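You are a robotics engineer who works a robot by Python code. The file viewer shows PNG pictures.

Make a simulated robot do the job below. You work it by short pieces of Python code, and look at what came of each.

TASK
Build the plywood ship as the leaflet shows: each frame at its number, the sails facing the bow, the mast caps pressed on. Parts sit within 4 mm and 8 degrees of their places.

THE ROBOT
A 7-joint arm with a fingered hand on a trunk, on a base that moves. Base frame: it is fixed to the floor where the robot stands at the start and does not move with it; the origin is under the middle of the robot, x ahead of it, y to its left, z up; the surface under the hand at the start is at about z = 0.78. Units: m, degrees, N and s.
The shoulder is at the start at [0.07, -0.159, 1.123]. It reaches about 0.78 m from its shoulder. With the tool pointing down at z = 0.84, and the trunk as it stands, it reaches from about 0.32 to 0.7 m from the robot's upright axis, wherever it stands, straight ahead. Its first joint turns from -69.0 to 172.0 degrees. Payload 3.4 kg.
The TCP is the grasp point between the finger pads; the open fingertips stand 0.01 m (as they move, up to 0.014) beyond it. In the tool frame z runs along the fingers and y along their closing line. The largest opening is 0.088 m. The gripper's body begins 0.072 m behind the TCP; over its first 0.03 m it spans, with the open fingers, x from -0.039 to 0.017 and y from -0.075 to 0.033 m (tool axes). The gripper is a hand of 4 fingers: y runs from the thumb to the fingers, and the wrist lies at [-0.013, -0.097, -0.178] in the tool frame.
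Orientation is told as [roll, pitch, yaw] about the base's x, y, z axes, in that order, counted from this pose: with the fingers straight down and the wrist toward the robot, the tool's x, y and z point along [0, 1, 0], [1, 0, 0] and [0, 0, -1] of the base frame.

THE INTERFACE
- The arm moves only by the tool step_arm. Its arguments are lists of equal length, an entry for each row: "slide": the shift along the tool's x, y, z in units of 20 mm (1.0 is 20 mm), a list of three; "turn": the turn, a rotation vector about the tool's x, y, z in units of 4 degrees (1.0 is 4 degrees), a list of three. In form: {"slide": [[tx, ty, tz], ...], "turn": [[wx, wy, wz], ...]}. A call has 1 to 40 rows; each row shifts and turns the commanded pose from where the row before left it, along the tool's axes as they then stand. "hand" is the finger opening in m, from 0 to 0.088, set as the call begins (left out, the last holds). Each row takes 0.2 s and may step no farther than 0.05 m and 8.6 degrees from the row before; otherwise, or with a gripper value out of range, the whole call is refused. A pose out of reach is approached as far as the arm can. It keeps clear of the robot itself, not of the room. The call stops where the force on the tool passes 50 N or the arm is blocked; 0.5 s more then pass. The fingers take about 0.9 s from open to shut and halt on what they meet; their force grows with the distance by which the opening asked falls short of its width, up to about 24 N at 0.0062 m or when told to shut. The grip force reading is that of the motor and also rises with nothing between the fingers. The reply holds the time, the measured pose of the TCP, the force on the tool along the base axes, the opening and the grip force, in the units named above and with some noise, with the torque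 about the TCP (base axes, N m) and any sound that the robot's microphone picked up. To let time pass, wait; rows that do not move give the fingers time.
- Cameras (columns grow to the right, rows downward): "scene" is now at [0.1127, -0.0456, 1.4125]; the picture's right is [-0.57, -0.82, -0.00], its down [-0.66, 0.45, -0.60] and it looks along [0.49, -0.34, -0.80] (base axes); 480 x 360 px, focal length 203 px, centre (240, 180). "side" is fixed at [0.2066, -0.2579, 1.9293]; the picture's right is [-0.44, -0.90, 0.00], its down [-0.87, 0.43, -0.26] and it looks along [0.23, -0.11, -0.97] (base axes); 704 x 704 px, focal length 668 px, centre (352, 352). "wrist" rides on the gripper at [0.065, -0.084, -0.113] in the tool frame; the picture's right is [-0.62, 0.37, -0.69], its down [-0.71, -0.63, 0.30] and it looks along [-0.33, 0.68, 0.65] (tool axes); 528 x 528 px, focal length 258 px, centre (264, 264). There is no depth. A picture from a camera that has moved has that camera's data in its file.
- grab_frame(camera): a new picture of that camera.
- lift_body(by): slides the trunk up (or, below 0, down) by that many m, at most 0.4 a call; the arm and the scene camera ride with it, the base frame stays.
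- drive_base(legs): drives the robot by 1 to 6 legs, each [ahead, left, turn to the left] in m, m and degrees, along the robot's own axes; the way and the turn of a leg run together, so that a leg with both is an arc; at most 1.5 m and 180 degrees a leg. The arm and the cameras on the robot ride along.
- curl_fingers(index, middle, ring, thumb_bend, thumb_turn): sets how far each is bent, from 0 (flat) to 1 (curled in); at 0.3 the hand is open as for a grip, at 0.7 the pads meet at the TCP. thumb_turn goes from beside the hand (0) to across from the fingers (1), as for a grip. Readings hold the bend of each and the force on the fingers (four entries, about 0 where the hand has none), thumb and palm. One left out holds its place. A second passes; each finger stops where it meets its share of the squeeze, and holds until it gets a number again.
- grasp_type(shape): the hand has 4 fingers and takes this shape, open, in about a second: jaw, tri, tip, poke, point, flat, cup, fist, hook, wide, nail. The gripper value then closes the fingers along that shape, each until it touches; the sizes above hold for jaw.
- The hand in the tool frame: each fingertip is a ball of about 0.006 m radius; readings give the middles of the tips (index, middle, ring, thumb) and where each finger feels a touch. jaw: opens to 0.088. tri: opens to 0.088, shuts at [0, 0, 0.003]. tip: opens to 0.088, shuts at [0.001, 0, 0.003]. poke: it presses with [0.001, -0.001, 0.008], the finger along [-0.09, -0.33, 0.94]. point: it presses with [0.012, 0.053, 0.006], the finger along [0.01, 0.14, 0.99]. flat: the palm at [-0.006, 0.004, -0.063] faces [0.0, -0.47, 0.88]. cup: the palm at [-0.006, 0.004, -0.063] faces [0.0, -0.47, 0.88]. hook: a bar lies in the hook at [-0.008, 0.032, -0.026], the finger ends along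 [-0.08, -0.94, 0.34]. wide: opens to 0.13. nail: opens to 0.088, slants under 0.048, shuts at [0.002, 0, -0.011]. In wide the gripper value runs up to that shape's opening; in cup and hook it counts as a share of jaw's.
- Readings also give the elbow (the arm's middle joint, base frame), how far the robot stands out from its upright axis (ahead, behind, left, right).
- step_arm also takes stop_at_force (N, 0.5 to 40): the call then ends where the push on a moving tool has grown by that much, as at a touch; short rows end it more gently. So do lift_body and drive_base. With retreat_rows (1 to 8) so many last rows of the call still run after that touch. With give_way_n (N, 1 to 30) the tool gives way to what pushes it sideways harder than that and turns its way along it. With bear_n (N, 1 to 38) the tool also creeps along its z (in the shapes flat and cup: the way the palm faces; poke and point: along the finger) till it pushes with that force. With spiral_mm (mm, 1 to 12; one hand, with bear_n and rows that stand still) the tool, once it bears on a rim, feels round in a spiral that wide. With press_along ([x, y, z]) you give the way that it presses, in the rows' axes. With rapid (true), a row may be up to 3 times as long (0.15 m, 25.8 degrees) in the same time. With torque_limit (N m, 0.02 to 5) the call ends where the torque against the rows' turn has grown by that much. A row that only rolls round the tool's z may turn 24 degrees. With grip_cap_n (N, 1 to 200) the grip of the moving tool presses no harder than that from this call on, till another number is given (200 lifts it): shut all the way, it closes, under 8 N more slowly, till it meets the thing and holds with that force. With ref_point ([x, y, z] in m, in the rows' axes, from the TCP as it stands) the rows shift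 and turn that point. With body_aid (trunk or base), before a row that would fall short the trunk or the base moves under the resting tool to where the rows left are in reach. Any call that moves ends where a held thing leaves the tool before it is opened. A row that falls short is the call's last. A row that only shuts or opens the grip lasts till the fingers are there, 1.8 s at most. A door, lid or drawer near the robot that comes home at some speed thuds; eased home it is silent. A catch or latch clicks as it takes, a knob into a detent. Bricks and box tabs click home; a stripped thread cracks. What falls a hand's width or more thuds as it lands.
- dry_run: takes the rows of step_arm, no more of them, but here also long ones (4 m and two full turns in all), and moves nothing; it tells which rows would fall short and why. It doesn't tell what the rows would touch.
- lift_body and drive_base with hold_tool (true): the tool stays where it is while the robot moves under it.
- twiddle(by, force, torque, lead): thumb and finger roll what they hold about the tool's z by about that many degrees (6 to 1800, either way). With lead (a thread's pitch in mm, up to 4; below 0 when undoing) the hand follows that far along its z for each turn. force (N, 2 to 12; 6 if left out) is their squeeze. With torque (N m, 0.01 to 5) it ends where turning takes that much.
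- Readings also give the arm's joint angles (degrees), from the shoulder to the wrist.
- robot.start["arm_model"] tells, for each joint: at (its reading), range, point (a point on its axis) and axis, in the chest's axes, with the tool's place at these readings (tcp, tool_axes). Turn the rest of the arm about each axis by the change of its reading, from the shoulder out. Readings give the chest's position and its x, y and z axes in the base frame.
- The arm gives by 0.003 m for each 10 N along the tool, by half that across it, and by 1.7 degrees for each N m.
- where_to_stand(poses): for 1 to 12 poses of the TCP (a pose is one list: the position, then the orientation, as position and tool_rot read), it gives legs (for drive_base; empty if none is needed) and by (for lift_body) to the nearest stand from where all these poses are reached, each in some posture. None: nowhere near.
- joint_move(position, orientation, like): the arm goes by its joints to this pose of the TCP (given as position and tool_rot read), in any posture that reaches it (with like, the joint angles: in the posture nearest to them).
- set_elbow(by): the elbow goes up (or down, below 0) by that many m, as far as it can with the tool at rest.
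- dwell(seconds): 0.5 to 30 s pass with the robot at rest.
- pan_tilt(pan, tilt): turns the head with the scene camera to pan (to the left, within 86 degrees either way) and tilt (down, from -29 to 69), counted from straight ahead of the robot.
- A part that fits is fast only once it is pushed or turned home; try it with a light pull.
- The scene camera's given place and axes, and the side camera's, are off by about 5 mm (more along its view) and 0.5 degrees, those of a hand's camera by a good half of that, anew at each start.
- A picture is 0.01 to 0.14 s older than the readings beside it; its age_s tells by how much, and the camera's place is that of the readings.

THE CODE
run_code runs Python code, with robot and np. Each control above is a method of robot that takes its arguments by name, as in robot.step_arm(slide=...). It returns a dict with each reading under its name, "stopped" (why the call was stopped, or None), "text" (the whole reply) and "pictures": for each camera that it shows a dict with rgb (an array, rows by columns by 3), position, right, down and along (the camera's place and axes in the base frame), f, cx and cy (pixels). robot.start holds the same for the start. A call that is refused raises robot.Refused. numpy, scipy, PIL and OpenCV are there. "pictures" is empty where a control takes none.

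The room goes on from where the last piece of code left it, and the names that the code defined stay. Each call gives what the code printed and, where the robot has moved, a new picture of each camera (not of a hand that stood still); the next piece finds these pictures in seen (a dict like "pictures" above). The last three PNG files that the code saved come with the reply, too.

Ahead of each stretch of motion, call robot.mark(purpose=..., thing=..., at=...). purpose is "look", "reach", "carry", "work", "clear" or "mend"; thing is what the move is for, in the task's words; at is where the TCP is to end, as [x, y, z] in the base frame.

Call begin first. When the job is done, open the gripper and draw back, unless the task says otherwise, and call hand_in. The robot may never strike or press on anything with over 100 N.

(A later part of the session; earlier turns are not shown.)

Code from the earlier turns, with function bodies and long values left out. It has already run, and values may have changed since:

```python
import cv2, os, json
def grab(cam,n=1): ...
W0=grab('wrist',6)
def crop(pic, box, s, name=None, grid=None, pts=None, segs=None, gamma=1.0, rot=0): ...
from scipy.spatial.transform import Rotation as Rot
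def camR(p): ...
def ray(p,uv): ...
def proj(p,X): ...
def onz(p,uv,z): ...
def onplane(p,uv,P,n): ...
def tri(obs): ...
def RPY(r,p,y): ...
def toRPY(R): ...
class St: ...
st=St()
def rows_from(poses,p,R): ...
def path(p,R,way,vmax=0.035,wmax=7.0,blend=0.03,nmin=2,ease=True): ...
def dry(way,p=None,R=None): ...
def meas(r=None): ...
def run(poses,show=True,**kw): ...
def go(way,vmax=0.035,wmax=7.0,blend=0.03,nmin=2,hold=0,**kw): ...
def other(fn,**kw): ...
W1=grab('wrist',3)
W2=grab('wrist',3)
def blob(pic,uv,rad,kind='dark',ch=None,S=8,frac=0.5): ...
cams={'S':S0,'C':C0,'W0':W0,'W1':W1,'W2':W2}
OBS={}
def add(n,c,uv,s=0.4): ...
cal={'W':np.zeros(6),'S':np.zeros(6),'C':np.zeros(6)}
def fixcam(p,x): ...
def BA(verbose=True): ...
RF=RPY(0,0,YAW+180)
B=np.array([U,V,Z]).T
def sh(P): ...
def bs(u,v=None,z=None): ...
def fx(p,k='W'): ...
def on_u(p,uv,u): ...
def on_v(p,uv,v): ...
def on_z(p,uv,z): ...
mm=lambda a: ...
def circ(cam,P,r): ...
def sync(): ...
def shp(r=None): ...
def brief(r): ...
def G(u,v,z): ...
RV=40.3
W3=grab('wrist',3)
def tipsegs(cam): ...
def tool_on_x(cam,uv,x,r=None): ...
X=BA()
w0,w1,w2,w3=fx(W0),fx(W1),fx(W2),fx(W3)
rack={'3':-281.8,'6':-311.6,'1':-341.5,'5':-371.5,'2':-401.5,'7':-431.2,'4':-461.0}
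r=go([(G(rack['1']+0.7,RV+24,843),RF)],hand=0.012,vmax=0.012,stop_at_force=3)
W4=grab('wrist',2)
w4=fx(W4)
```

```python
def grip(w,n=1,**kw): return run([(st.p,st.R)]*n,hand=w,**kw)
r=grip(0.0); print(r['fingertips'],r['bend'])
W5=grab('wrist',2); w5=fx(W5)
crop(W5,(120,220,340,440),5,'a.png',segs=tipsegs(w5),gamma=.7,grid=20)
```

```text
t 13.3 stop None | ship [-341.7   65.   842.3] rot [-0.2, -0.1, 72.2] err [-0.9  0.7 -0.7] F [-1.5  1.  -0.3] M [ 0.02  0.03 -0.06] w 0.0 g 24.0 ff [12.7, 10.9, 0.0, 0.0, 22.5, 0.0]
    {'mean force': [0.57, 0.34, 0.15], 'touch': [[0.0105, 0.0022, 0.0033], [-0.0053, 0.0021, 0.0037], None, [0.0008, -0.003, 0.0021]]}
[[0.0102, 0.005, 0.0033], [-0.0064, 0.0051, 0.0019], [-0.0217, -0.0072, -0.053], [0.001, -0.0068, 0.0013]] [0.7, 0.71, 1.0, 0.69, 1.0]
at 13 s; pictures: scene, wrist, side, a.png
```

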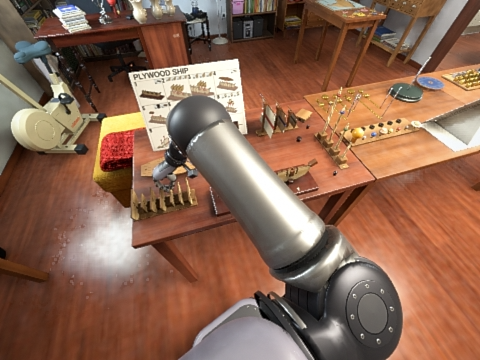

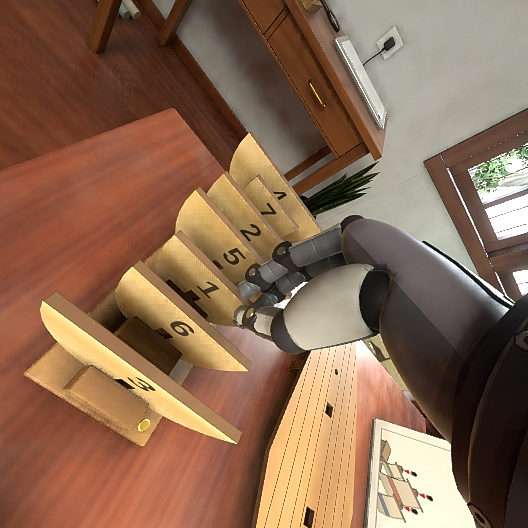

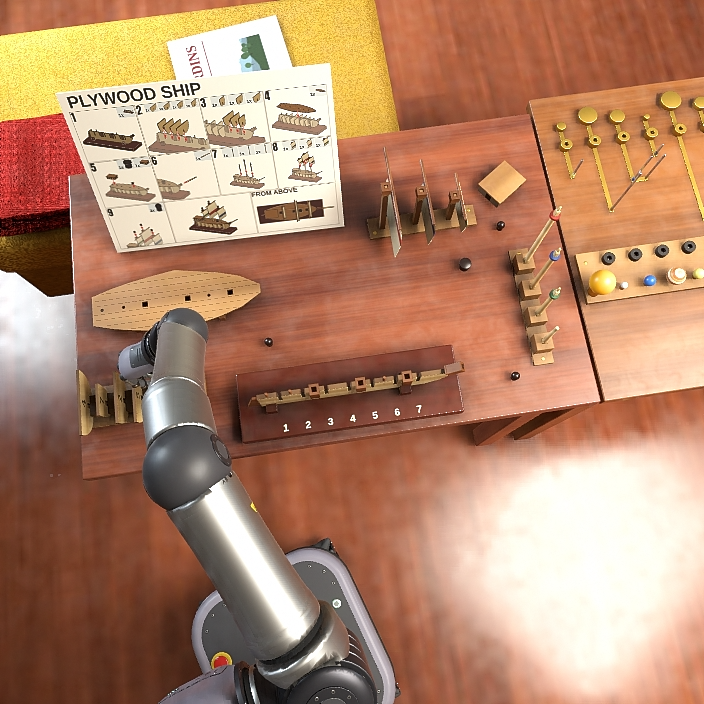

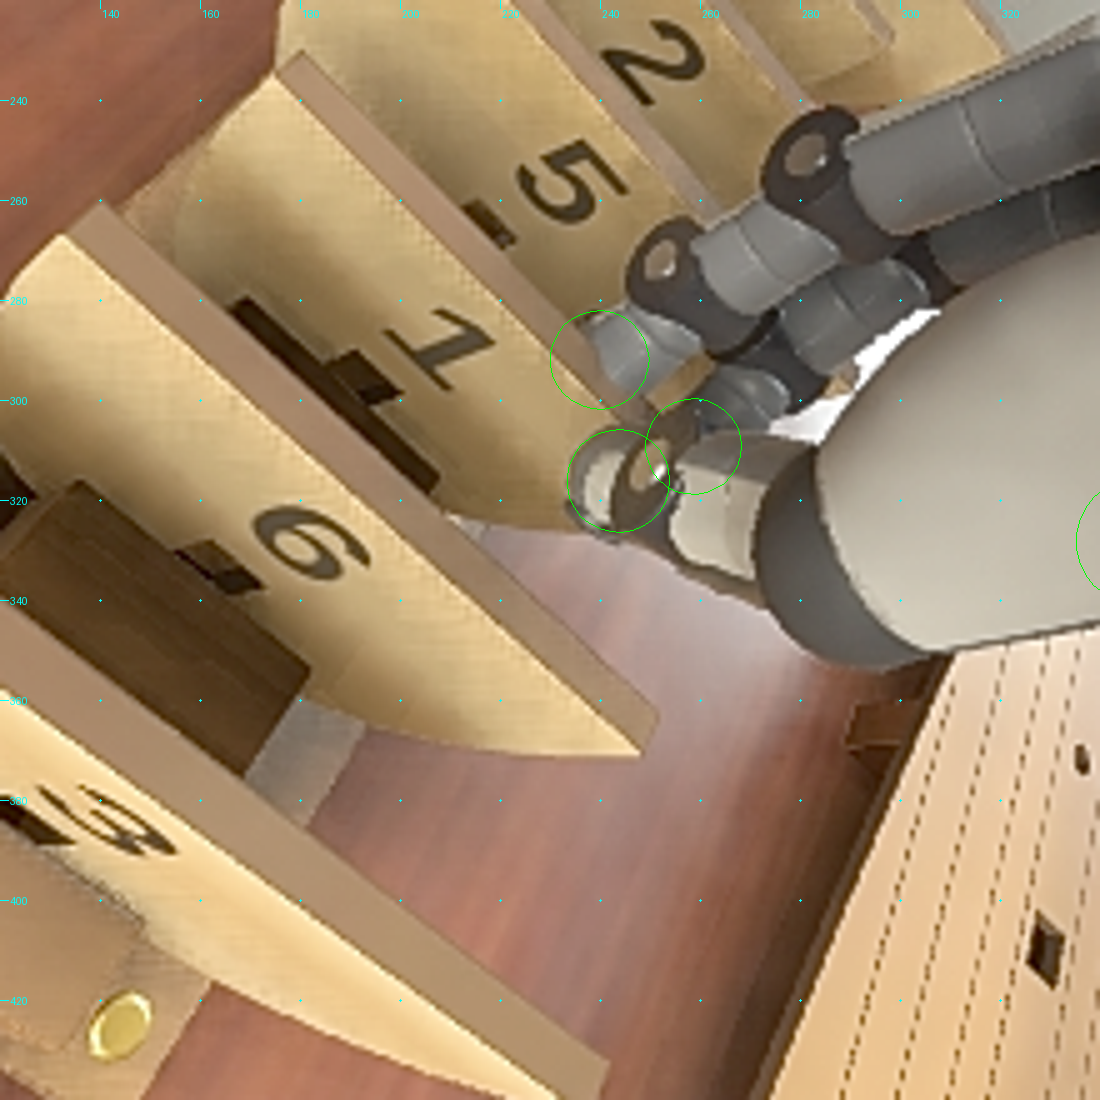

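```python
slot={str(k):(k-4.5)*37.95 for k in range(1,8)}
robot.mark(purpose='carry',thing='frame 1',at=G(slot['1'],24.5,870).tolist())
sync(); u0,v0,z0=mm(sh(st.p))
r=go([(G(u0,v0,925),RF),(G(-230,40,958),RF),(G(slot['1'],24.5,958),RF),(G(slot['1'],24.5,935),RF)],vmax=0.028,blend=[0.022,0.04,0.012],hold=1); print(r['fingertips'])
W6=grab('wrist',3); w6=fx(W6)
crop(W6,(110,200,290,380),7,'a.png',gamma=.8,grid=10)
```

```text
t 17.2 stop None | ship [-132.    22.3  935.8] rot [-0.1, 0.2, 72.0] err [ 0.8 -2.2  0.8] F [-0.8  0.2  0.3] M [-0.02  0.02 -0.02] w 0.0 g 23.9 ff [11.6, 10.4, 0.1, 0.0, 21.9, 0.0]
    {'touch': [[0.008, 0.0021, 0.0031], [-0.0062, 0.0021, 0.0027], None, [0.0012, -0.0031, 0.002]]}
[[0.0078, 0.0051, 0.0027], [-0.0064, 0.0054, 0.0026], [-0.0203, -0.0028, -0.0552], [0.001, -0.0068, 0.0013]]
at 17 s; pictures: scene, wrist, side, a.png
```

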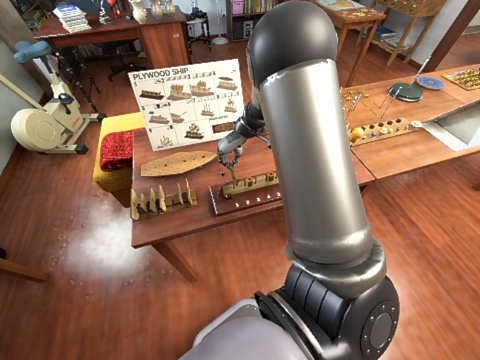

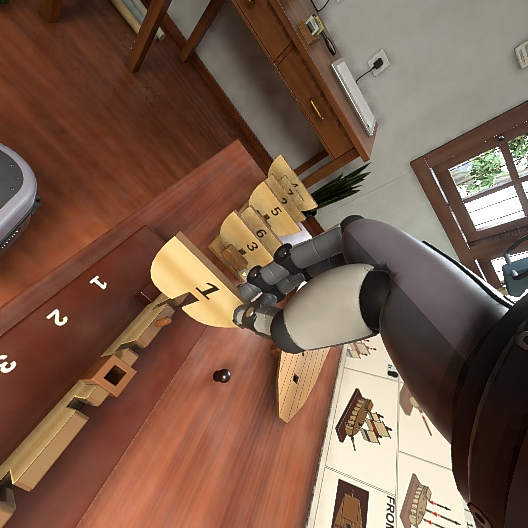

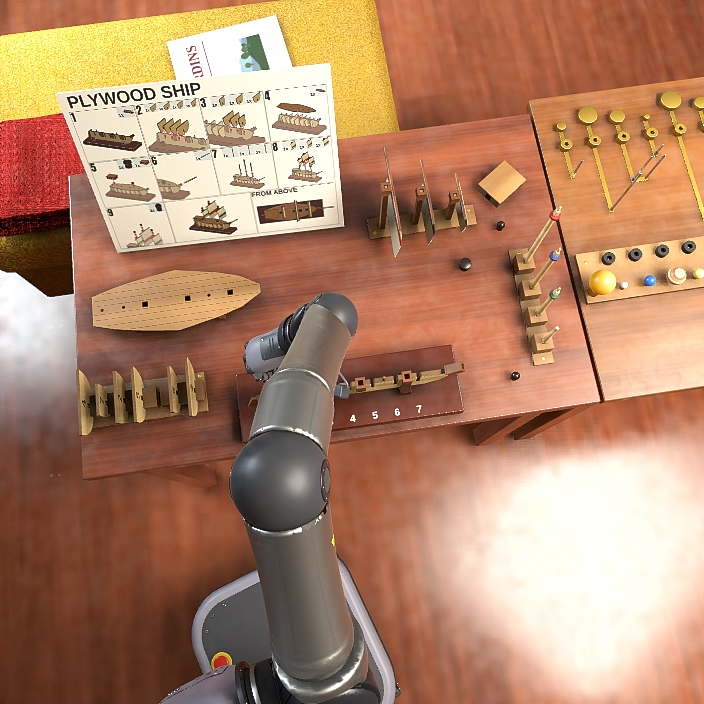

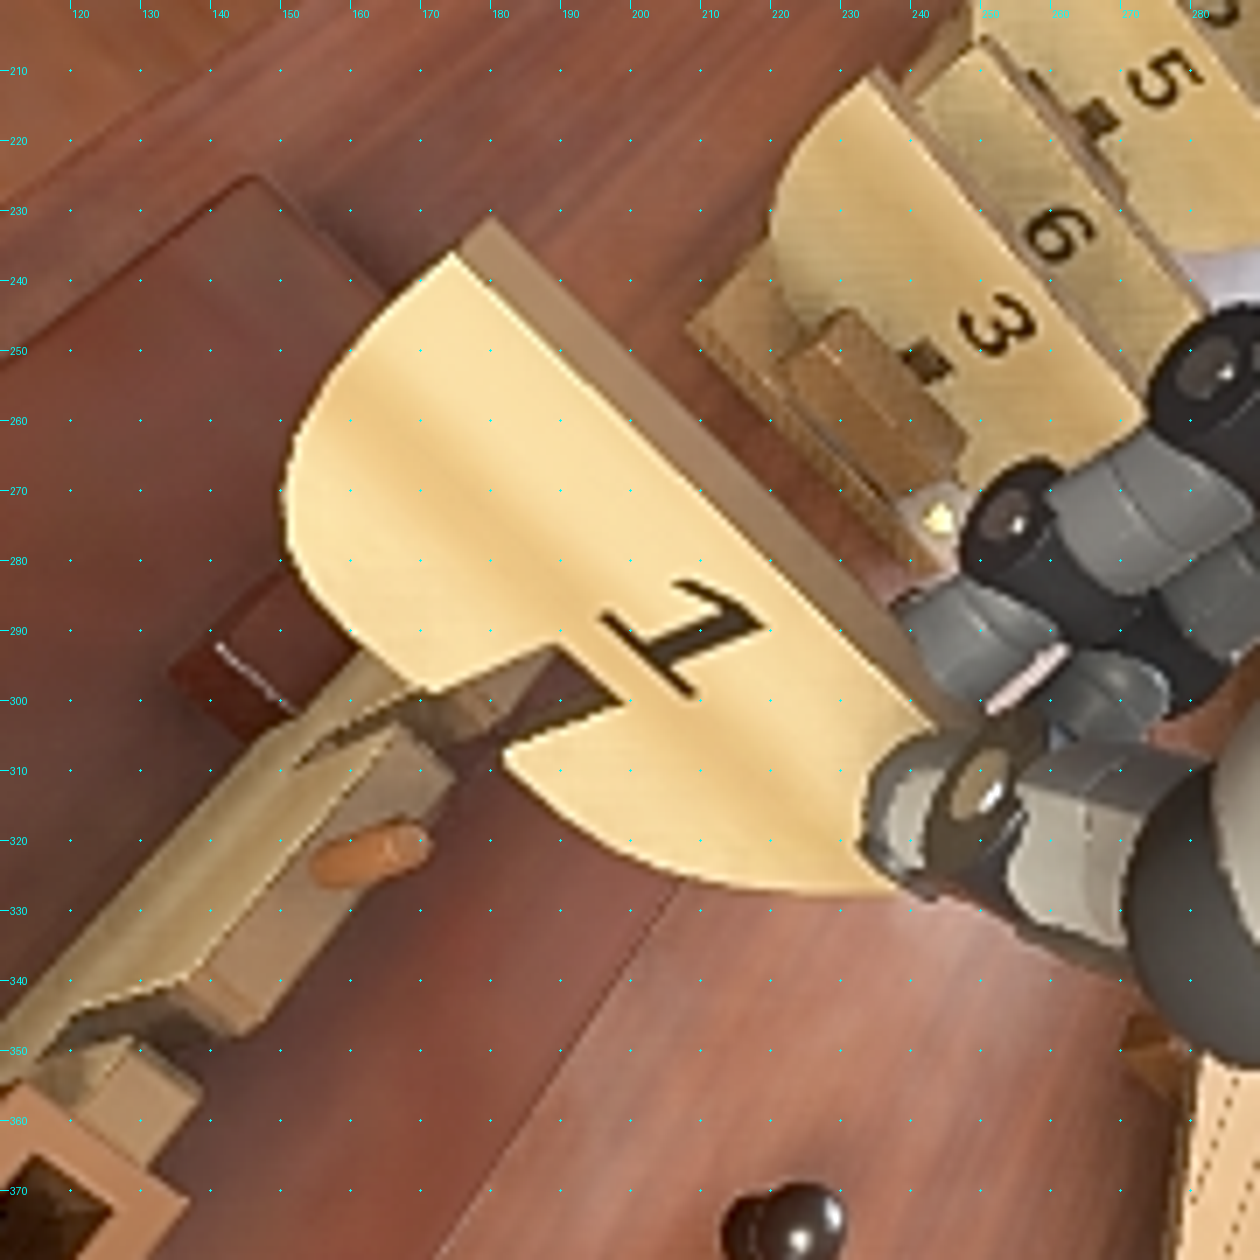

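```python
def tool_on_y(cam,uv,y,r=None):
    p,R=meas(r); P=onplane(cam,uv,p+R[:,1]*y,R[:,1]); return R.T@(P-p)
pts={'N':(174.5,235.8),'edge':(243,304),'st1':(189.5,291.8),'st2':(199.2,300.3),'sb1':(171,299.2),'sb2':(181.3,307.5)}
for k,uv in pts.items(): print(k,mm(tool_on_y(w6,uv,-.003)))
print('back',mm(tool_on_y(w6,(180,231),.002)))
# in the rack (upright)
for k,uv in {'N':(179.7,233.7),'st1':(194.3,289.3),'st2':(202.3,297.2)}.items(): print(k,mm(on_u(w4,uv,-.3392)))
for k,uv in {'N':(154.5,251.3),'st1':(170,298.7),'st2':(178.5,305.7)}.items(): print(k,mm(on_u(w3,uv,-.3392)))
cams['W6']=W6
add('m1','W6',blob(W6,(115,374),13),.2)
add('n1','W6',blob(W6,(98.5,283),11,'white'),.3); add('n2','W6',blob(W6,(57,317.5),13,'white'),.3)
add('3N','W6',(234,211.3),.35); add('screw','W6',(244.3,274.2),.35)
add('ds3','W6',blob(W6,(295,377),7),.3)
X=BA(); w0,w1,w2,w3,w6=[fx(c) for c in (W0,W1,W2,W3,W6)]
for n in ['m1','m2','m3','1N','1B','ds3']: print(n,mm(sh(X[n])),end='; ')
def keelsegs(cam,zt=.8733):
    S=[]
    for k,u in slot.items():
        u=u/1000
        S.append(proj(cam,[bs(u-.003,.004,zt),bs(u-.003,-.004,zt),bs(u-.003,-.004,zt-.028),bs(u+.003,-.004,zt-.028),bs(u+.003,-.004,zt),bs(u+.003,.004,zt)]))
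    return S
crop(W6,(60,270,220,420),8,'a.png',gamma=.8,segs=keelsegs(w6))
```

```text
N [58.6 -3.  -0.2]
edge [ 4.9 -3.  -1.7]
st1 [26.2 -3.  30.1]
st2 [17.9 -3.  29.4]
sb1 [26.9 -3.  54.6]
sb2 [17.8 -3.  53.4]
back [58.5  2.   0.2]
N [-339.2    5.4  845.5]
st1 [-339.2   37.1  816.9]
st2 [-339.2   44.3  816.7]
N [-339.2    4.7  846.2]
st1 [-339.2   36.2  815.3]
st2 [-339.2   43.8  816.2]
W [ 2.0252 -0.426  -2.5518] [-0.2143  0.034  -0.0414] +- [2.1373 0.9758 2.0351] [0.0441 0.0577 0.0332]
S [ 6.1423  3.0247 -0.376 ] [ 0.0472 -0.3137 -0.1568] +- [3.4073 2.8002 3.272 ] [0.1402 0.1704 0.0439]
C [2.5418 1.5125 0.2954] [-0.1152 -0.2881 -0.3289] +- [3.5625 3.7148 3.1523] [0.2875 0.264  0.1377]
S 31 rms 0.2 worst 3B [-0.84  0.18]
C 16 rms 0.24 worst n7 [-0.89 -0.42]
W0 16 rms 0.18 worst 6B [-0.44  0.32]
W1 22 rms 0.25 worst 1N [-0.34 -0.57]
W2 16 rms 0.26 worst ds2 [-0.04 -0.78]
W3 7 rms 0.27 worst screw [0.12 0.63]
W6 6 rms 0.55 worst 3N [-0.9  -0.57]
m1 [-75.2   0.1 876.4]; m2 [  0.3  -0.4 876.3]; m3 [ 76.   -1.  877.4]; 1N [-339.7    4.5  847. ]; 1B [-339.4   75.6  848.2]; ds3 [-203.1  211.9  804.8];
at 17 s; pictures: a.png
```

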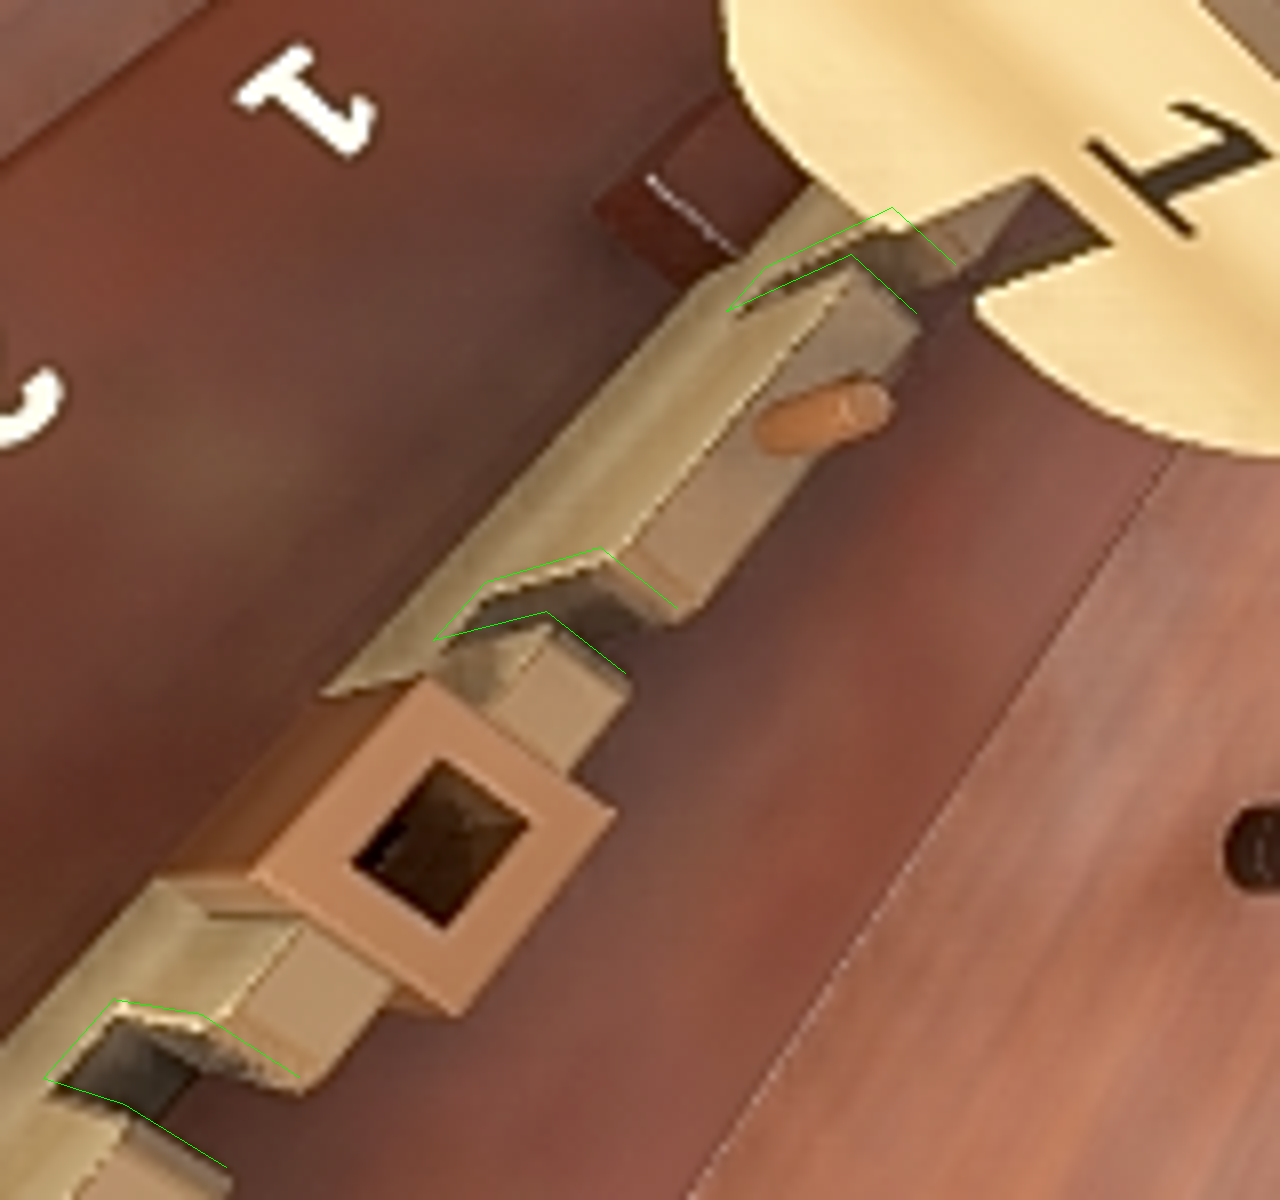

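```python
print(OBS['m1']['W6'],OBS['m1']['W1'],OBS['m2']['W1'],OBS['m3']['W1'])
for c,i in (('W0',None),):
    pass
# reported camera vs reported TCP: is the mount constant?
def mount(cam,r):
    p,R=meas(r); return mm(R.T@(cam['position']-p)), np.round(Rot.from_matrix(R.T@camR(cam)).as_rotvec(degrees=True),2)
print(mount(W0,robot.start)); 
for cam,k in ((W1,0),(W2,2),(W3,3),(W4,4),(W5,5),(W6,6)): print(mount(cam,st.log[k][0]))
crop(W6,(85,345,145,405),16,'a.png',grid=5)
crop(W1,(200,225,250,280),16,'b.png',grid=5)
crop(W0,(0,120,60,200),14,'c.png',grid=5)
```

```text
(np.float64(115.01794196288141), np.float64(375.5532675369613), 0.2) (np.float64(218.7235908353609), np.float64(263.35097323600974), 0.2) (np.float64(182.17196780708008), np.float64(311.1621079828938), 0.2) (np.float64(127.77966262319939), np.float64(382.4162560020217), 0.2)
(array([  65.4,  -83.1, -114.7]), array([-45.11,  43.47, 128.38]))
(array([  66. ,  -83.4, -113. ]), array([-44.94,  43.83, 128.59]))
(array([  64.8,  -84.8, -113.5]), array([-44.95,  43.78, 128.61]))
(array([  64.6,  -83.7, -112. ]), array([-44.86,  43.61, 128.37]))
(array([  65.4,  -84.6, -112.6]), array([-45.16,  43.57, 128.46]))
(array([  65.2,  -84.6, -112.9]), array([-45.06,  43.67, 128.62]))
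(array([  63.4,  -85.4, -113.9]), array([-44.92,  43.71, 128.34]))
at 17 s; pictures: a.png, b.png, c.png
```

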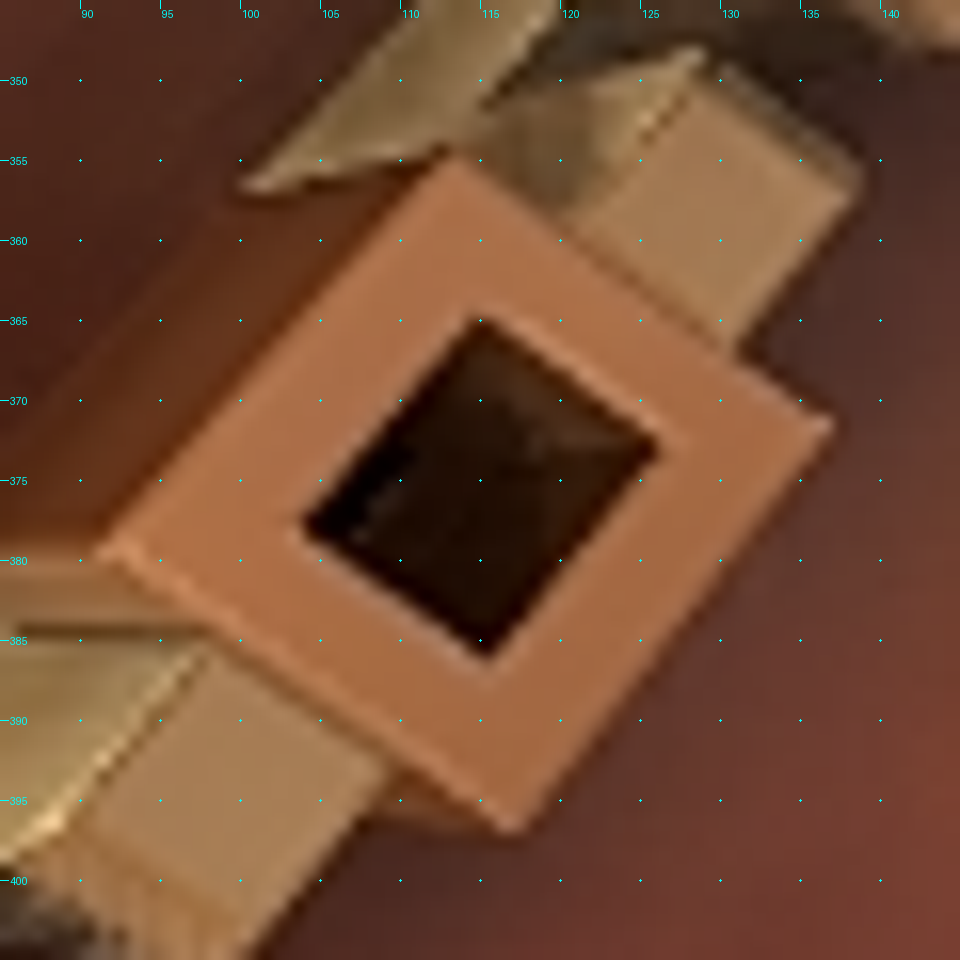

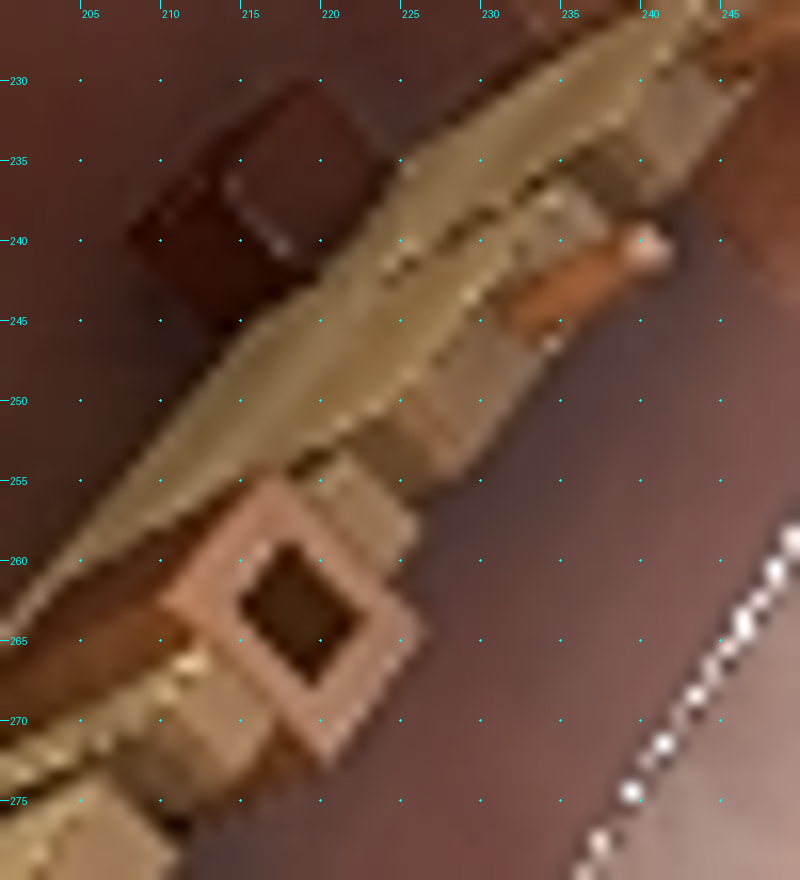

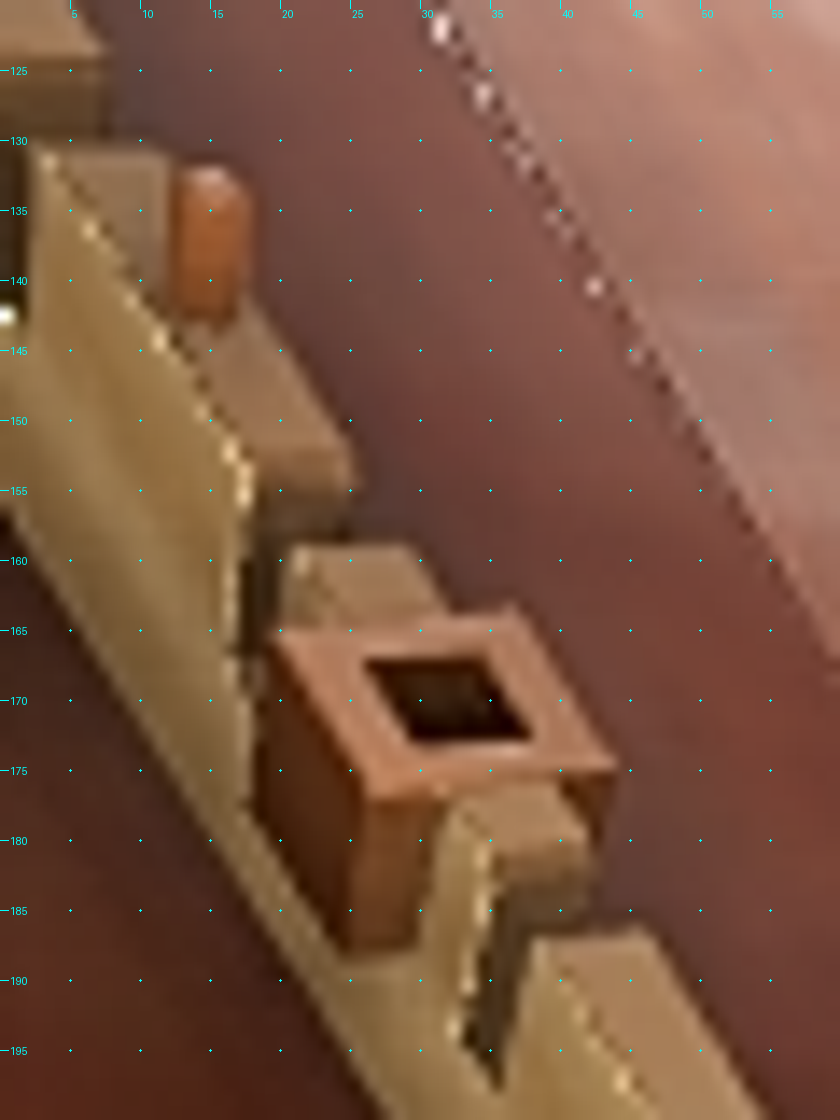

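```python
cams['W4']=W4; cams['W5']=W5
VR={'W0':robot.start,'W1':st.log[0][0],'W2':st.log[2][0],'W3':st.log[3][0],'W4':st.log[4][0],'W5':st.log[5][0],'W6':st.log[6][0]}
for a,b in (('W4','W5'),):
    for n,uv in {'screw':(145,424.5),'ds1':(329,410),'6B':(249.3,371)}.items():
        ga=cv2.cvtColor(cams[a]['rgb'],cv2.COLOR_RGB2GRAY);gb=cv2.cvtColor(cams[b]['rgb'],cv2.COLOR_RGB2GRAY)
        q,_,_=cv2.calcOpticalFlowPyrLK(ga,gb,np.float32([[uv]]),None,winSize=(21,21),maxLevel=1)
        print(n,'seen',q[0,0]-uv,'pred cam',proj(fx(cams[b]),X[n])-proj(fx(cams[a]),X[n]))
    for uv in [(310,100),(390,42),(480,170)]:
        q,_,_=cv2.calcOpticalFlowPyrLK(ga,gb,np.float32([[uv]]),None,winSize=(31,31),maxLevel=1)
        o,d=ray(cams[a],uv); print('far',q[0,0]-uv,proj(cams[b],o+d*2)-uv)
for k in VR: print(k,mm(sh(cams[k]['position'])),mm(sh(meas(VR[k])[0])),VR[k]['tool_rot'],VR[k]['joint angles'],VR[k]['robot x, y, heading'],VR[k]['chest position'])
```

```text
screw seen [-0.8336  0.7333] pred cam [-0.829   0.4757]
ds1 seen [-0.1833 -0.0569] pred cam [-0.3006 -0.0825]
6B seen [-0.8426  0.236 ] pred cam [-0.5422  0.192 ]
far [-0.1741  0.1762] [-0.4947 -0.3493]
far [-0.4706 -0.448 ] [-0.5253 -0.4044]
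far [-0.7041 -0.3142] [-0.5853 -0.344 ]
W0 [ 128.4 -126.5 1244.3] [ 164.7  -27.5 1129.4] [0.2, 0.0, 0.0] [169.6, 16.4, -67.2, 90.1, 42.9, -62.4, -85.5] [-0.0012, 0.0019, 0.1] [0.0006, -0.0021, 1.1222]
W1 [ 114.6  -68.6 1114.6] [  32.3   -2.2 1001. ] [0.1, 0.3, 71.7] [146.1, 21.5, -46.7, 87.1, 41.8, -81.9, -139.4] [-0.0012, 0.0019, 0.1] [0.001, -0.002, 1.1222]
W2 [-226.6  -20.9 1047.7] [-310.4   44.3  933.6] [0.1, 0.3, 71.7] [132.6, -6.9, -11.6, 87.5, 64.3, -55.7, -116.5] [-0.0012, 0.0019, 0.1] [0.0009, -0.0008, 1.1224]
W3 [-255.9    0.2  985.9] [-339.9   64.6  874. ] [0.0, -0.1, 72.2] [119.9, -7.2, -9.6, 76.1, 66.0, -52.0, -116.5] [-0.0012, 0.0019, 0.1] [0.0006, -0.0014, 1.1232]
W4 [-256.4   -0.6  955. ] [-341.3   64.6  842.5] [0.0, -0.1, 72.2] [115.2, -7.0, -9.6, 74.1, 68.2, -50.3, -119.2] [-0.0012, 0.0019, 0.1] [0.0006, -0.0014, 1.1235]
W5 [-256.8   -0.4  954.8] [-341.7   65.   842.3] [-0.2, -0.1, 72.2] [115.2, -7.0, -9.5, 74.1, 68.2, -50.2, -119.2] [-0.0012, 0.0019, 0.1] [0.0008, -0.0012, 1.1235]
W6 [ -47.1  -41.5 1049.9] [-132.    22.3  935.8] [-0.1, 0.2, 72.0] [138.6, 9.6, -26.5, 97.3, 54.8, -63.1, -134.6] [-0.0012, 0.0019, 0.1] [0.0002, -0.0019, 1.1231]
at 17 s; pictures: none, as the robot has not moved
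```

```python
from scipy.sparse import lil_matrix
sift=cv2.SIFT_create(contrastThreshold=0.03)
handmask=np.full((528,528),255,np.uint8)
cv2.fillPoly(handmask,[np.array([(185,405),(200,350),(220,330),(228,270),(262,235),(340,205),(400,215),(528,300),(528,528),(450,528),(440,420),(380,350),(300,385),(215,415)])],0)
FE={}
def feats(c):
    if c not in FE:
        g=cv2.cvtColor(cv2.resize(cams[c]['rgb'],None,fx=2,fy=2,interpolation=cv2.INTER_CUBIC),cv2.COLOR_RGB2GRAY)
        k,d=sift.detectAndCompute(g,cv2.resize(handmask,None,fx=2,fy=2,interpolation=cv2.INTER_NEAREST))
        FE[c]=(np.array([((p.pt[0]+.25)/2,(p.pt[1]+.25)/2) for p in k]),d,np.array([p.size/2 for p in k]))
    return FE[c]
def matchpair(a,b,excl=None,maxn=60):
    pa,da,sa=feats(a);pb,db,sb=feats(b); out=[]
    A,Bc=fx(cams[a]),fx(cams[b])
    for m,n in cv2.BFMatcher().knnMatch(da,db,k=2):
        if m.distance<0.6*n.distance and sa[m.queryIdx]<7:
            ua,ub=pa[m.queryIdx],pb[m.trainIdx]
            Xp,e=tri([(A,ua),(Bc,ub)]); dist=(Xp-A['position'])@A['along']
            if np.abs(e).max()<1.2 and 0.1<dist<6 and (excl is None or not excl(Xp)): out.append((m.distance,ua,ub))
    out.sort(key=lambda t:t[0]); seen_=set();k=0
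    for _,ua,ub in out:
        key=(round(ua[0]/3),round(ua[1]/3))
        if key in seen_: continue
        seen_.add(key); n='s_%s_%.1f_%.1f'%(a,ua[0],ua[1]); add(n,a,ua,.4); add(n,b,ub,.4); k+=1
        if k>=maxn: break
    return k
for a,b in (('W1','W2'),('W1','W6'),('W2','W3'),('W2','W6'),('W0','W1'),('W3','W6'),('W2','W4')): print(a,b,matchpair(a,b))
dv={}
def cam_of(c):
    q=fixcam(cams[c],cal[c[0]])
    return fixcam(q,dv[c]) if c in dv else q
def BA(verbose=True,sp=0.0007,sr=0.1):
    names=[n for n in OBS if len(OBS[n])>=2]; idx={n:i for i,n in enumerate(names)}
    X0=np.array([X[n] if n in X else tri([(cam_of(c),o[:2]) for c,o in OBS[n].items()])[0] for n in names])
    pc={}
    for n in names:
        for c,o in OBS[n].items(): pc.setdefault(c,[]).append((idx[n],)+tuple(o))
    pc={c:np.array(v) for c,v in pc.items()}; wv=[c for c in pc if c[0]=='W']; nv=len(wv); n0=18+6*nv
    pri=np.concatenate([[.003]*3,[np.radians(.3)]*3,[.005,.005,.01],[np.radians(.5)]*3,[.005,.005,.01],[np.radians(.5)]*3]+[[sp]*3+[np.radians(sr)]*3]*nv)
    def camx(x,c):
        j='WSC'.index(c[0]); q=fixcam(cams[c],x[6*j:6*j+6])
        if c in wv: j=18+6*wv.index(c); q=fixcam(q,x[j:j+6])
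        return q
    x=np.concatenate([cal['W'],cal['S'],cal['C']]+[dv.get(c,np.zeros(6)) for c in wv]); Xs=X0.copy()
    for it in range(12):
        H=np.diag(1/pri**2); g=-x/pri**2; Hp=np.tile(np.eye(3)*1e-3,(len(names),1,1)); gp=np.zeros((len(names),3)); Hc=np.zeros((len(names),n0,3)); D={}
        for c,o in pc.items():
            ix=o[:,0].astype(int); q=camx(x,c); f0=proj(q,Xs[ix]); e=f0-o[:,1:3]; D[c]=(ix,e)
            w=1/o[:,3]**2/np.maximum(1,np.linalg.norm(e,axis=1)/o[:,3]/1.8)**2
            j='WSC'.index(c[0]); cols=list(range(6*j,6*j+6))+(list(range(18+6*wv.index(c),24+6*wv.index(c))) if c in wv else [])
            Jc=np.stack([(proj(camx(x+1e-6*np.eye(n0)[k],c),Xs[ix])-f0)/1e-6 for k in cols],-1)
            Jp=np.stack([(proj(q,Xs[ix]+1e-6*np.eye(3)[k])-f0)/1e-6 for k in range(3)],-1)
            H[np.ix_(cols,cols)]+=np.einsum('n,nai,naj->ij',w,Jc,Jc); g[cols]-=np.einsum('n,nai,na->i',w,Jc,e)
            Hp[ix]+=np.einsum('n,nai,naj->nij',w,Jp,Jp); gp[ix]-=np.einsum('n,nai,na->ni',w,Jp,e)
            Hc[np.ix_(ix,cols)]+=np.einsum('n,nai,naj->nij',w,Jc,Jp)
        Hi=np.linalg.inv(Hp); T=Hc@Hi
        S_=H-np.einsum('nij,nkj->ik',T,Hc); dx=np.linalg.solve(S_,g-np.einsum('nij,nj->i',T,gp))
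        dX=np.einsum('nij,nj->ni',Hi,gp-np.einsum('nij,i->nj',Hc,dx)); x+=dx; Xs+=np.clip(dX,-.2,.2)
    sd=np.sqrt(np.diag(np.linalg.inv(S_)))
    for i,k in enumerate('WSC'):
        cal[k]=x[6*i:6*i+6].copy()
        if verbose: print(k,mm(cal[k][:3]),np.degrees(cal[k][3:]).round(2),'+-',mm(sd[6*i:6*i+3]),np.degrees(sd[6*i+3:6*i+6]).round(2))
    for i,c in enumerate(wv): dv[c]=x[18+6*i:24+6*i].copy()
    if verbose:
        for c,(ix,e) in D.items():
            j=np.argmax(np.linalg.norm(e,axis=1)); print(c,len(ix),'med',np.median(np.abs(e)).round(2),'worst',names[ix[j]],e[j].round(1), (mm(B.T@camR(cams[c])@dv[c][:3]),np.degrees(dv[c][3:]).round(2)) if c in dv else '')
    X.update(zip(names,Xs)); return X
X=BA()
for n in ['m1','m2','m3','n1','n4','n6','1N','1B','6N','6B','ds3','ds1']: print(n,mm(sh(X[n])),end='; ')
```

```text
W1 W2 31
W1 W6 43
W2 W3 60
W2 W6 32
W0 W1 22
W3 W6 39
W2 W4 60
W [ 1.   1.1 -1. ] [-0.18  0.03  0.07] +- [2.  1.2 1.9] [0.1  0.1  0.11]
S [ 1.2 -0.1  1. ] [-0.12 -0.07 -0.09] +- [3.1 2.8 3.2] [0.15 0.16 0.11]
C [2.3 2.6 3.7] [-0.14 -0.28 -0.11] +- [3.3 3.6 2.9] [0.28 0.25 0.16]
S 31 med 0.04 worst 3B [-0.6  0.1] 
C 16 med 0.09 worst n7 [-0.8 -0.4] 
W0 38 med 0.06 worst s_W0_262.8_140.5 [-0.7 -0.6] (array([-0. , -0.1, -0.3]), array([ 0.02,  0.02, -0.04]))
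W1 109 med 0.07 worst s_W1_310.0_168.0 [-1.7 -1. ] (array([0.6, 0.4, 0.4]), array([ 0.04, -0.07,  0.04]))
W6 120 med 0.09 worst s_W3_444.6_218.3 [ 1.2 -2. ] (array([-0.8, -0.6, -0.7]), array([-0.01, -0.07,  0.04]))
W3 106 med 0.07 worst s_W2_352.4_200.7 [ 1.3 -0.8] (array([ 0.2, -0.2,  0.1]), array([-0.14,  0.15, -0.01]))
W2 169 med 0.06 worst s_W2_95.2_334.1 [0.1 1.5] (array([-0.3,  0.4,  0.3]), array([ 0.  , -0.02,  0.03]))
W4 60 med 0.04 worst s_W2_478.1_218.4 [-0.2 -0.5] (array([0.2, 0.1, 0.2]), array([ 0.06, -0.  , -0.05]))
m1 [-75.6   0.7 872.7]; m2 [  0.2   0.6 872.3]; m3 [ 76.2   0.4 872.3]; n1 [-132.9  -44.9  806.8]; n4 [-18.6 -44.8 806.7]; n6 [ 56.9 -45.  807.2]; 1N [-340.     5.7  844.4]; 1B [-339.3   76.6  846.3]; 6N [-309.9    2.9  844.2]; 6B [-309.4   80.   845.8]; ds3 [-202.9  212.3  802.1]; ds1 [-354.7  211.4  802.2];
at 17 s; pictures: none, as the robot has not moved
```

```python
def getmount():
    ps=[];Rs=[]
    for c,r in VR.items():
        p,R=meas(r); ps.append(R.T@(cams[c]['position']-p)); Rs.append(R.T@camR(cams[c]))
    Rm=Rot.from_matrix(np.array(Rs)).mean().as_matrix(); m={'position':np.mean(ps,0),'f':258.5,'cx':264.,'cy':264.}
    m['right'],m['down'],m['along']=Rm.T
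    return fixcam(m,cal['W'])
MT=getmount(); print(MT)
def tcp_of(cam):
    R=camR(cam)@camR(MT).T; return cam['position']-R@MT['position'],R
def ty(uv,y): return onplane(MT,uv,np.array([0,y,0.]),np.array([0,1.,0]))
for k,uv in pts.items(): print(k,mm(ty(uv,-.003)))
c6=cam_of('W6'); p6,R6=tcp_of(c6); print('tcp by picture',mm(sh(p6)),toRPY(R6))
for k,uv in pts.items(): print(k,mm(sh(p6+R6@ty(uv,-.003))))
for c,k,uv in [('W4','N',(179.7,233.7)),('W4','st1',(194.3,289.3)),('W4','st2',(202.3,297.2)),('W3','N',(154.5,251.3)),('W3','st1',(170,298.7)),('W3','st2',(178.5,305.7))]: print(c,k,mm(on_u(cam_of(c),uv,-.3396)))
print(mm(sh(tcp_of(cam_of('W4'))[0])))
def keelsegs(cam,zt=.8725,v0=.0006):
    S=[]
    for k,u in slot.items():
        u=u/1000+.0002
        S.append(proj(cam,[bs(u-.003,v0+.004,zt-.002),bs(u-.003,v0-.004,zt-.002),bs(u-.003,v0-.004,zt-.028),bs(u+.003,v0-.004,zt-.028),bs(u+.003,v0-.004,zt-.002),bs(u+.003,v0+.004,zt-.002)]))
    return S
crop(W6,(60,270,220,420),8,'a.png',gamma=.8,segs=keelsegs(c6))
```

```text
{'position': array([ 0.0638, -0.0852, -0.1143]), 'f': 258.5, 'cx': 264.0, 'cy': 264.0, 'right': array([-0.6208,  0.3672, -0.6926]), 'down': array([-0.7123, -0.6332,  0.3028]), 'along': array([-0.3273,  0.6814,  0.6547])}
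N [59.3 -3.  -0.6]
edge [ 6.3 -3.  -1.7]
st1 [27.4 -3.  29.5]
st2 [19.2 -3.  28.9]
sb1 [28.2 -3.  53.6]
sb2 [19.1 -3.  52.5]
tcp by picture [-131.7   22.9  935.7] [-0.0323  0.235  72.1424]
N [-128.7  -36.3  936.2]
edge [-128.7   16.6  937.3]
st1 [-128.6   -4.4  906.2]
st2 [-128.6    3.8  906.8]
sb1 [-128.5   -5.2  882.1]
sb2 [-128.5    3.8  883.2]
W4 N [-339.6    6.1  844.3]
W4 st1 [-339.6   37.9  815.6]
W4 st2 [-339.6   45.2  815.4]
W3 N [-339.6    5.7  845. ]
W3 st1 [-339.6   37.4  813.8]
W3 st2 [-339.6   45.1  814.6]
[-340.7   64.5  842.2]
at 17 s; pictures: a.png
```

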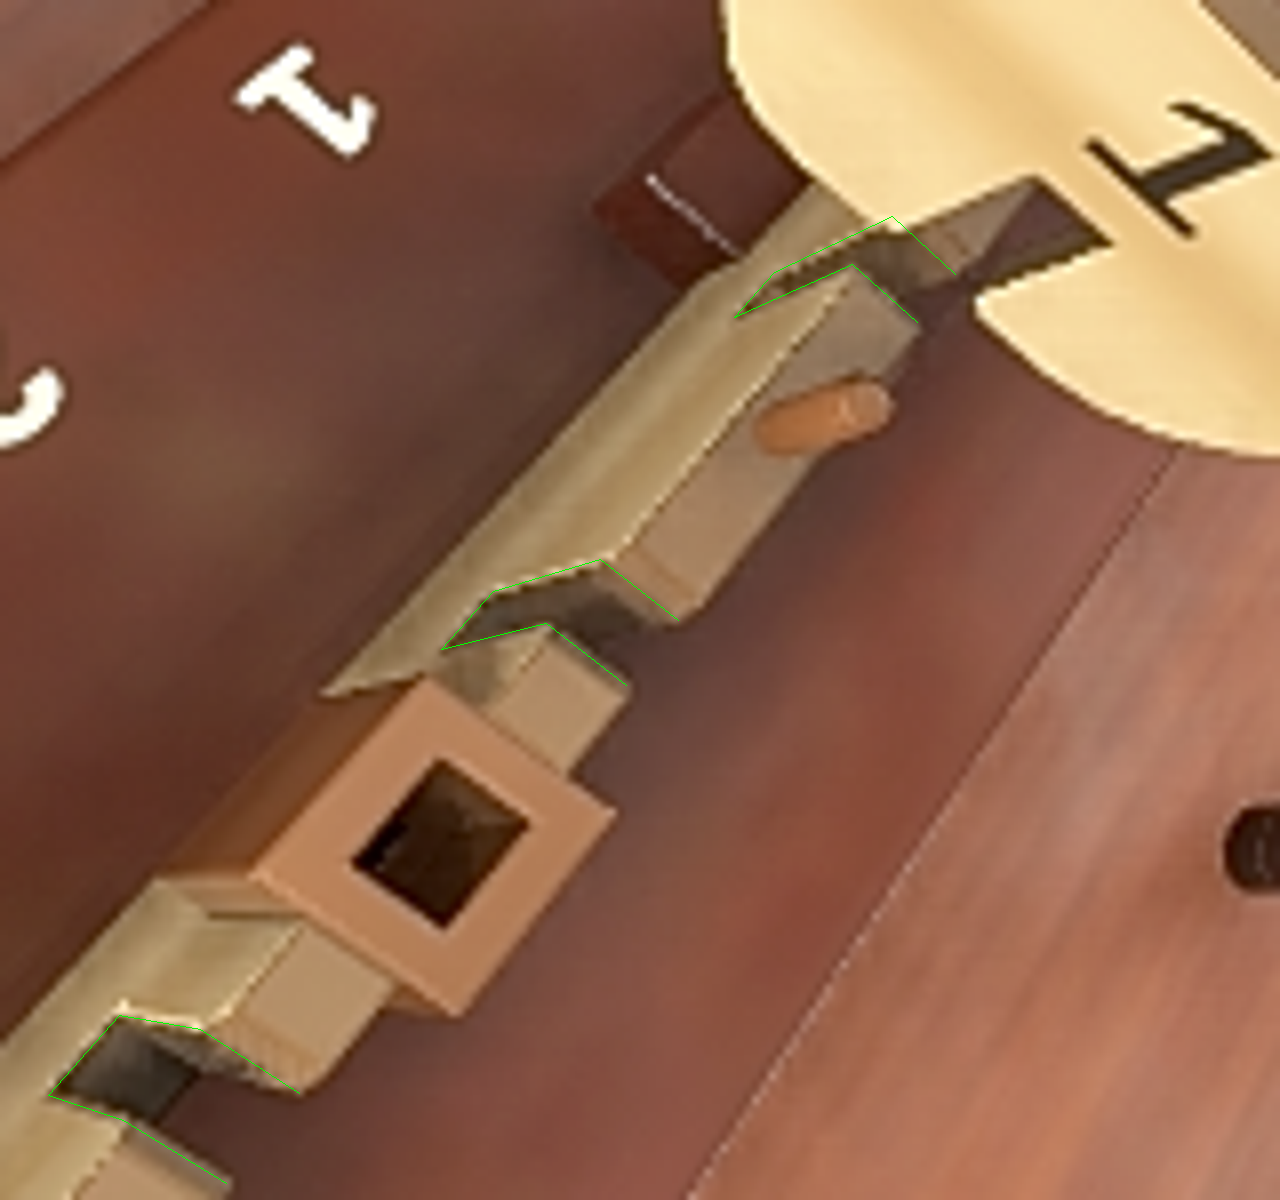

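```python
sync(); u0,v0,z0=mm(sh(st.p)); u1,v1=u0-1.5,v0+1.1
r=go([(G(u1,v1,z0-5),RF),(G(u1,v1,893),RF)],vmax=0.005,blend=0.002,stop_at_force=4); print(r['fingertips'])
W7=grab('wrist',2)
crop(W7,(110,200,290,380),6,'a.png',gamma=.8,grid=10)
```

```text
t 19.9 stop None | ship [-134.5   23.2  893.3] rot [0.0, 0.1, 72.0] err [-1.  -0.2  0.3] F [-0.8 -0.9 -0.1] M [ 0.01  0.01 -0.01] w 0.0003 g 24.0 ff [11.6, 10.9, 0.0, 0.1, 22.4, 0.0]
    {'touch': [[0.0074, 0.0017, 0.0028], [-0.0059, 0.0025, 0.0036], None, [0.0009, -0.0035, 0.0015]]}
[[0.0078, 0.0051, 0.0027], [-0.0064, 0.0054, 0.0026], [-0.0203, -0.0028, -0.0552], [0.0016, -0.0057, 0.0028]]
at 20 s; pictures: scene, wrist, side, a.png
```

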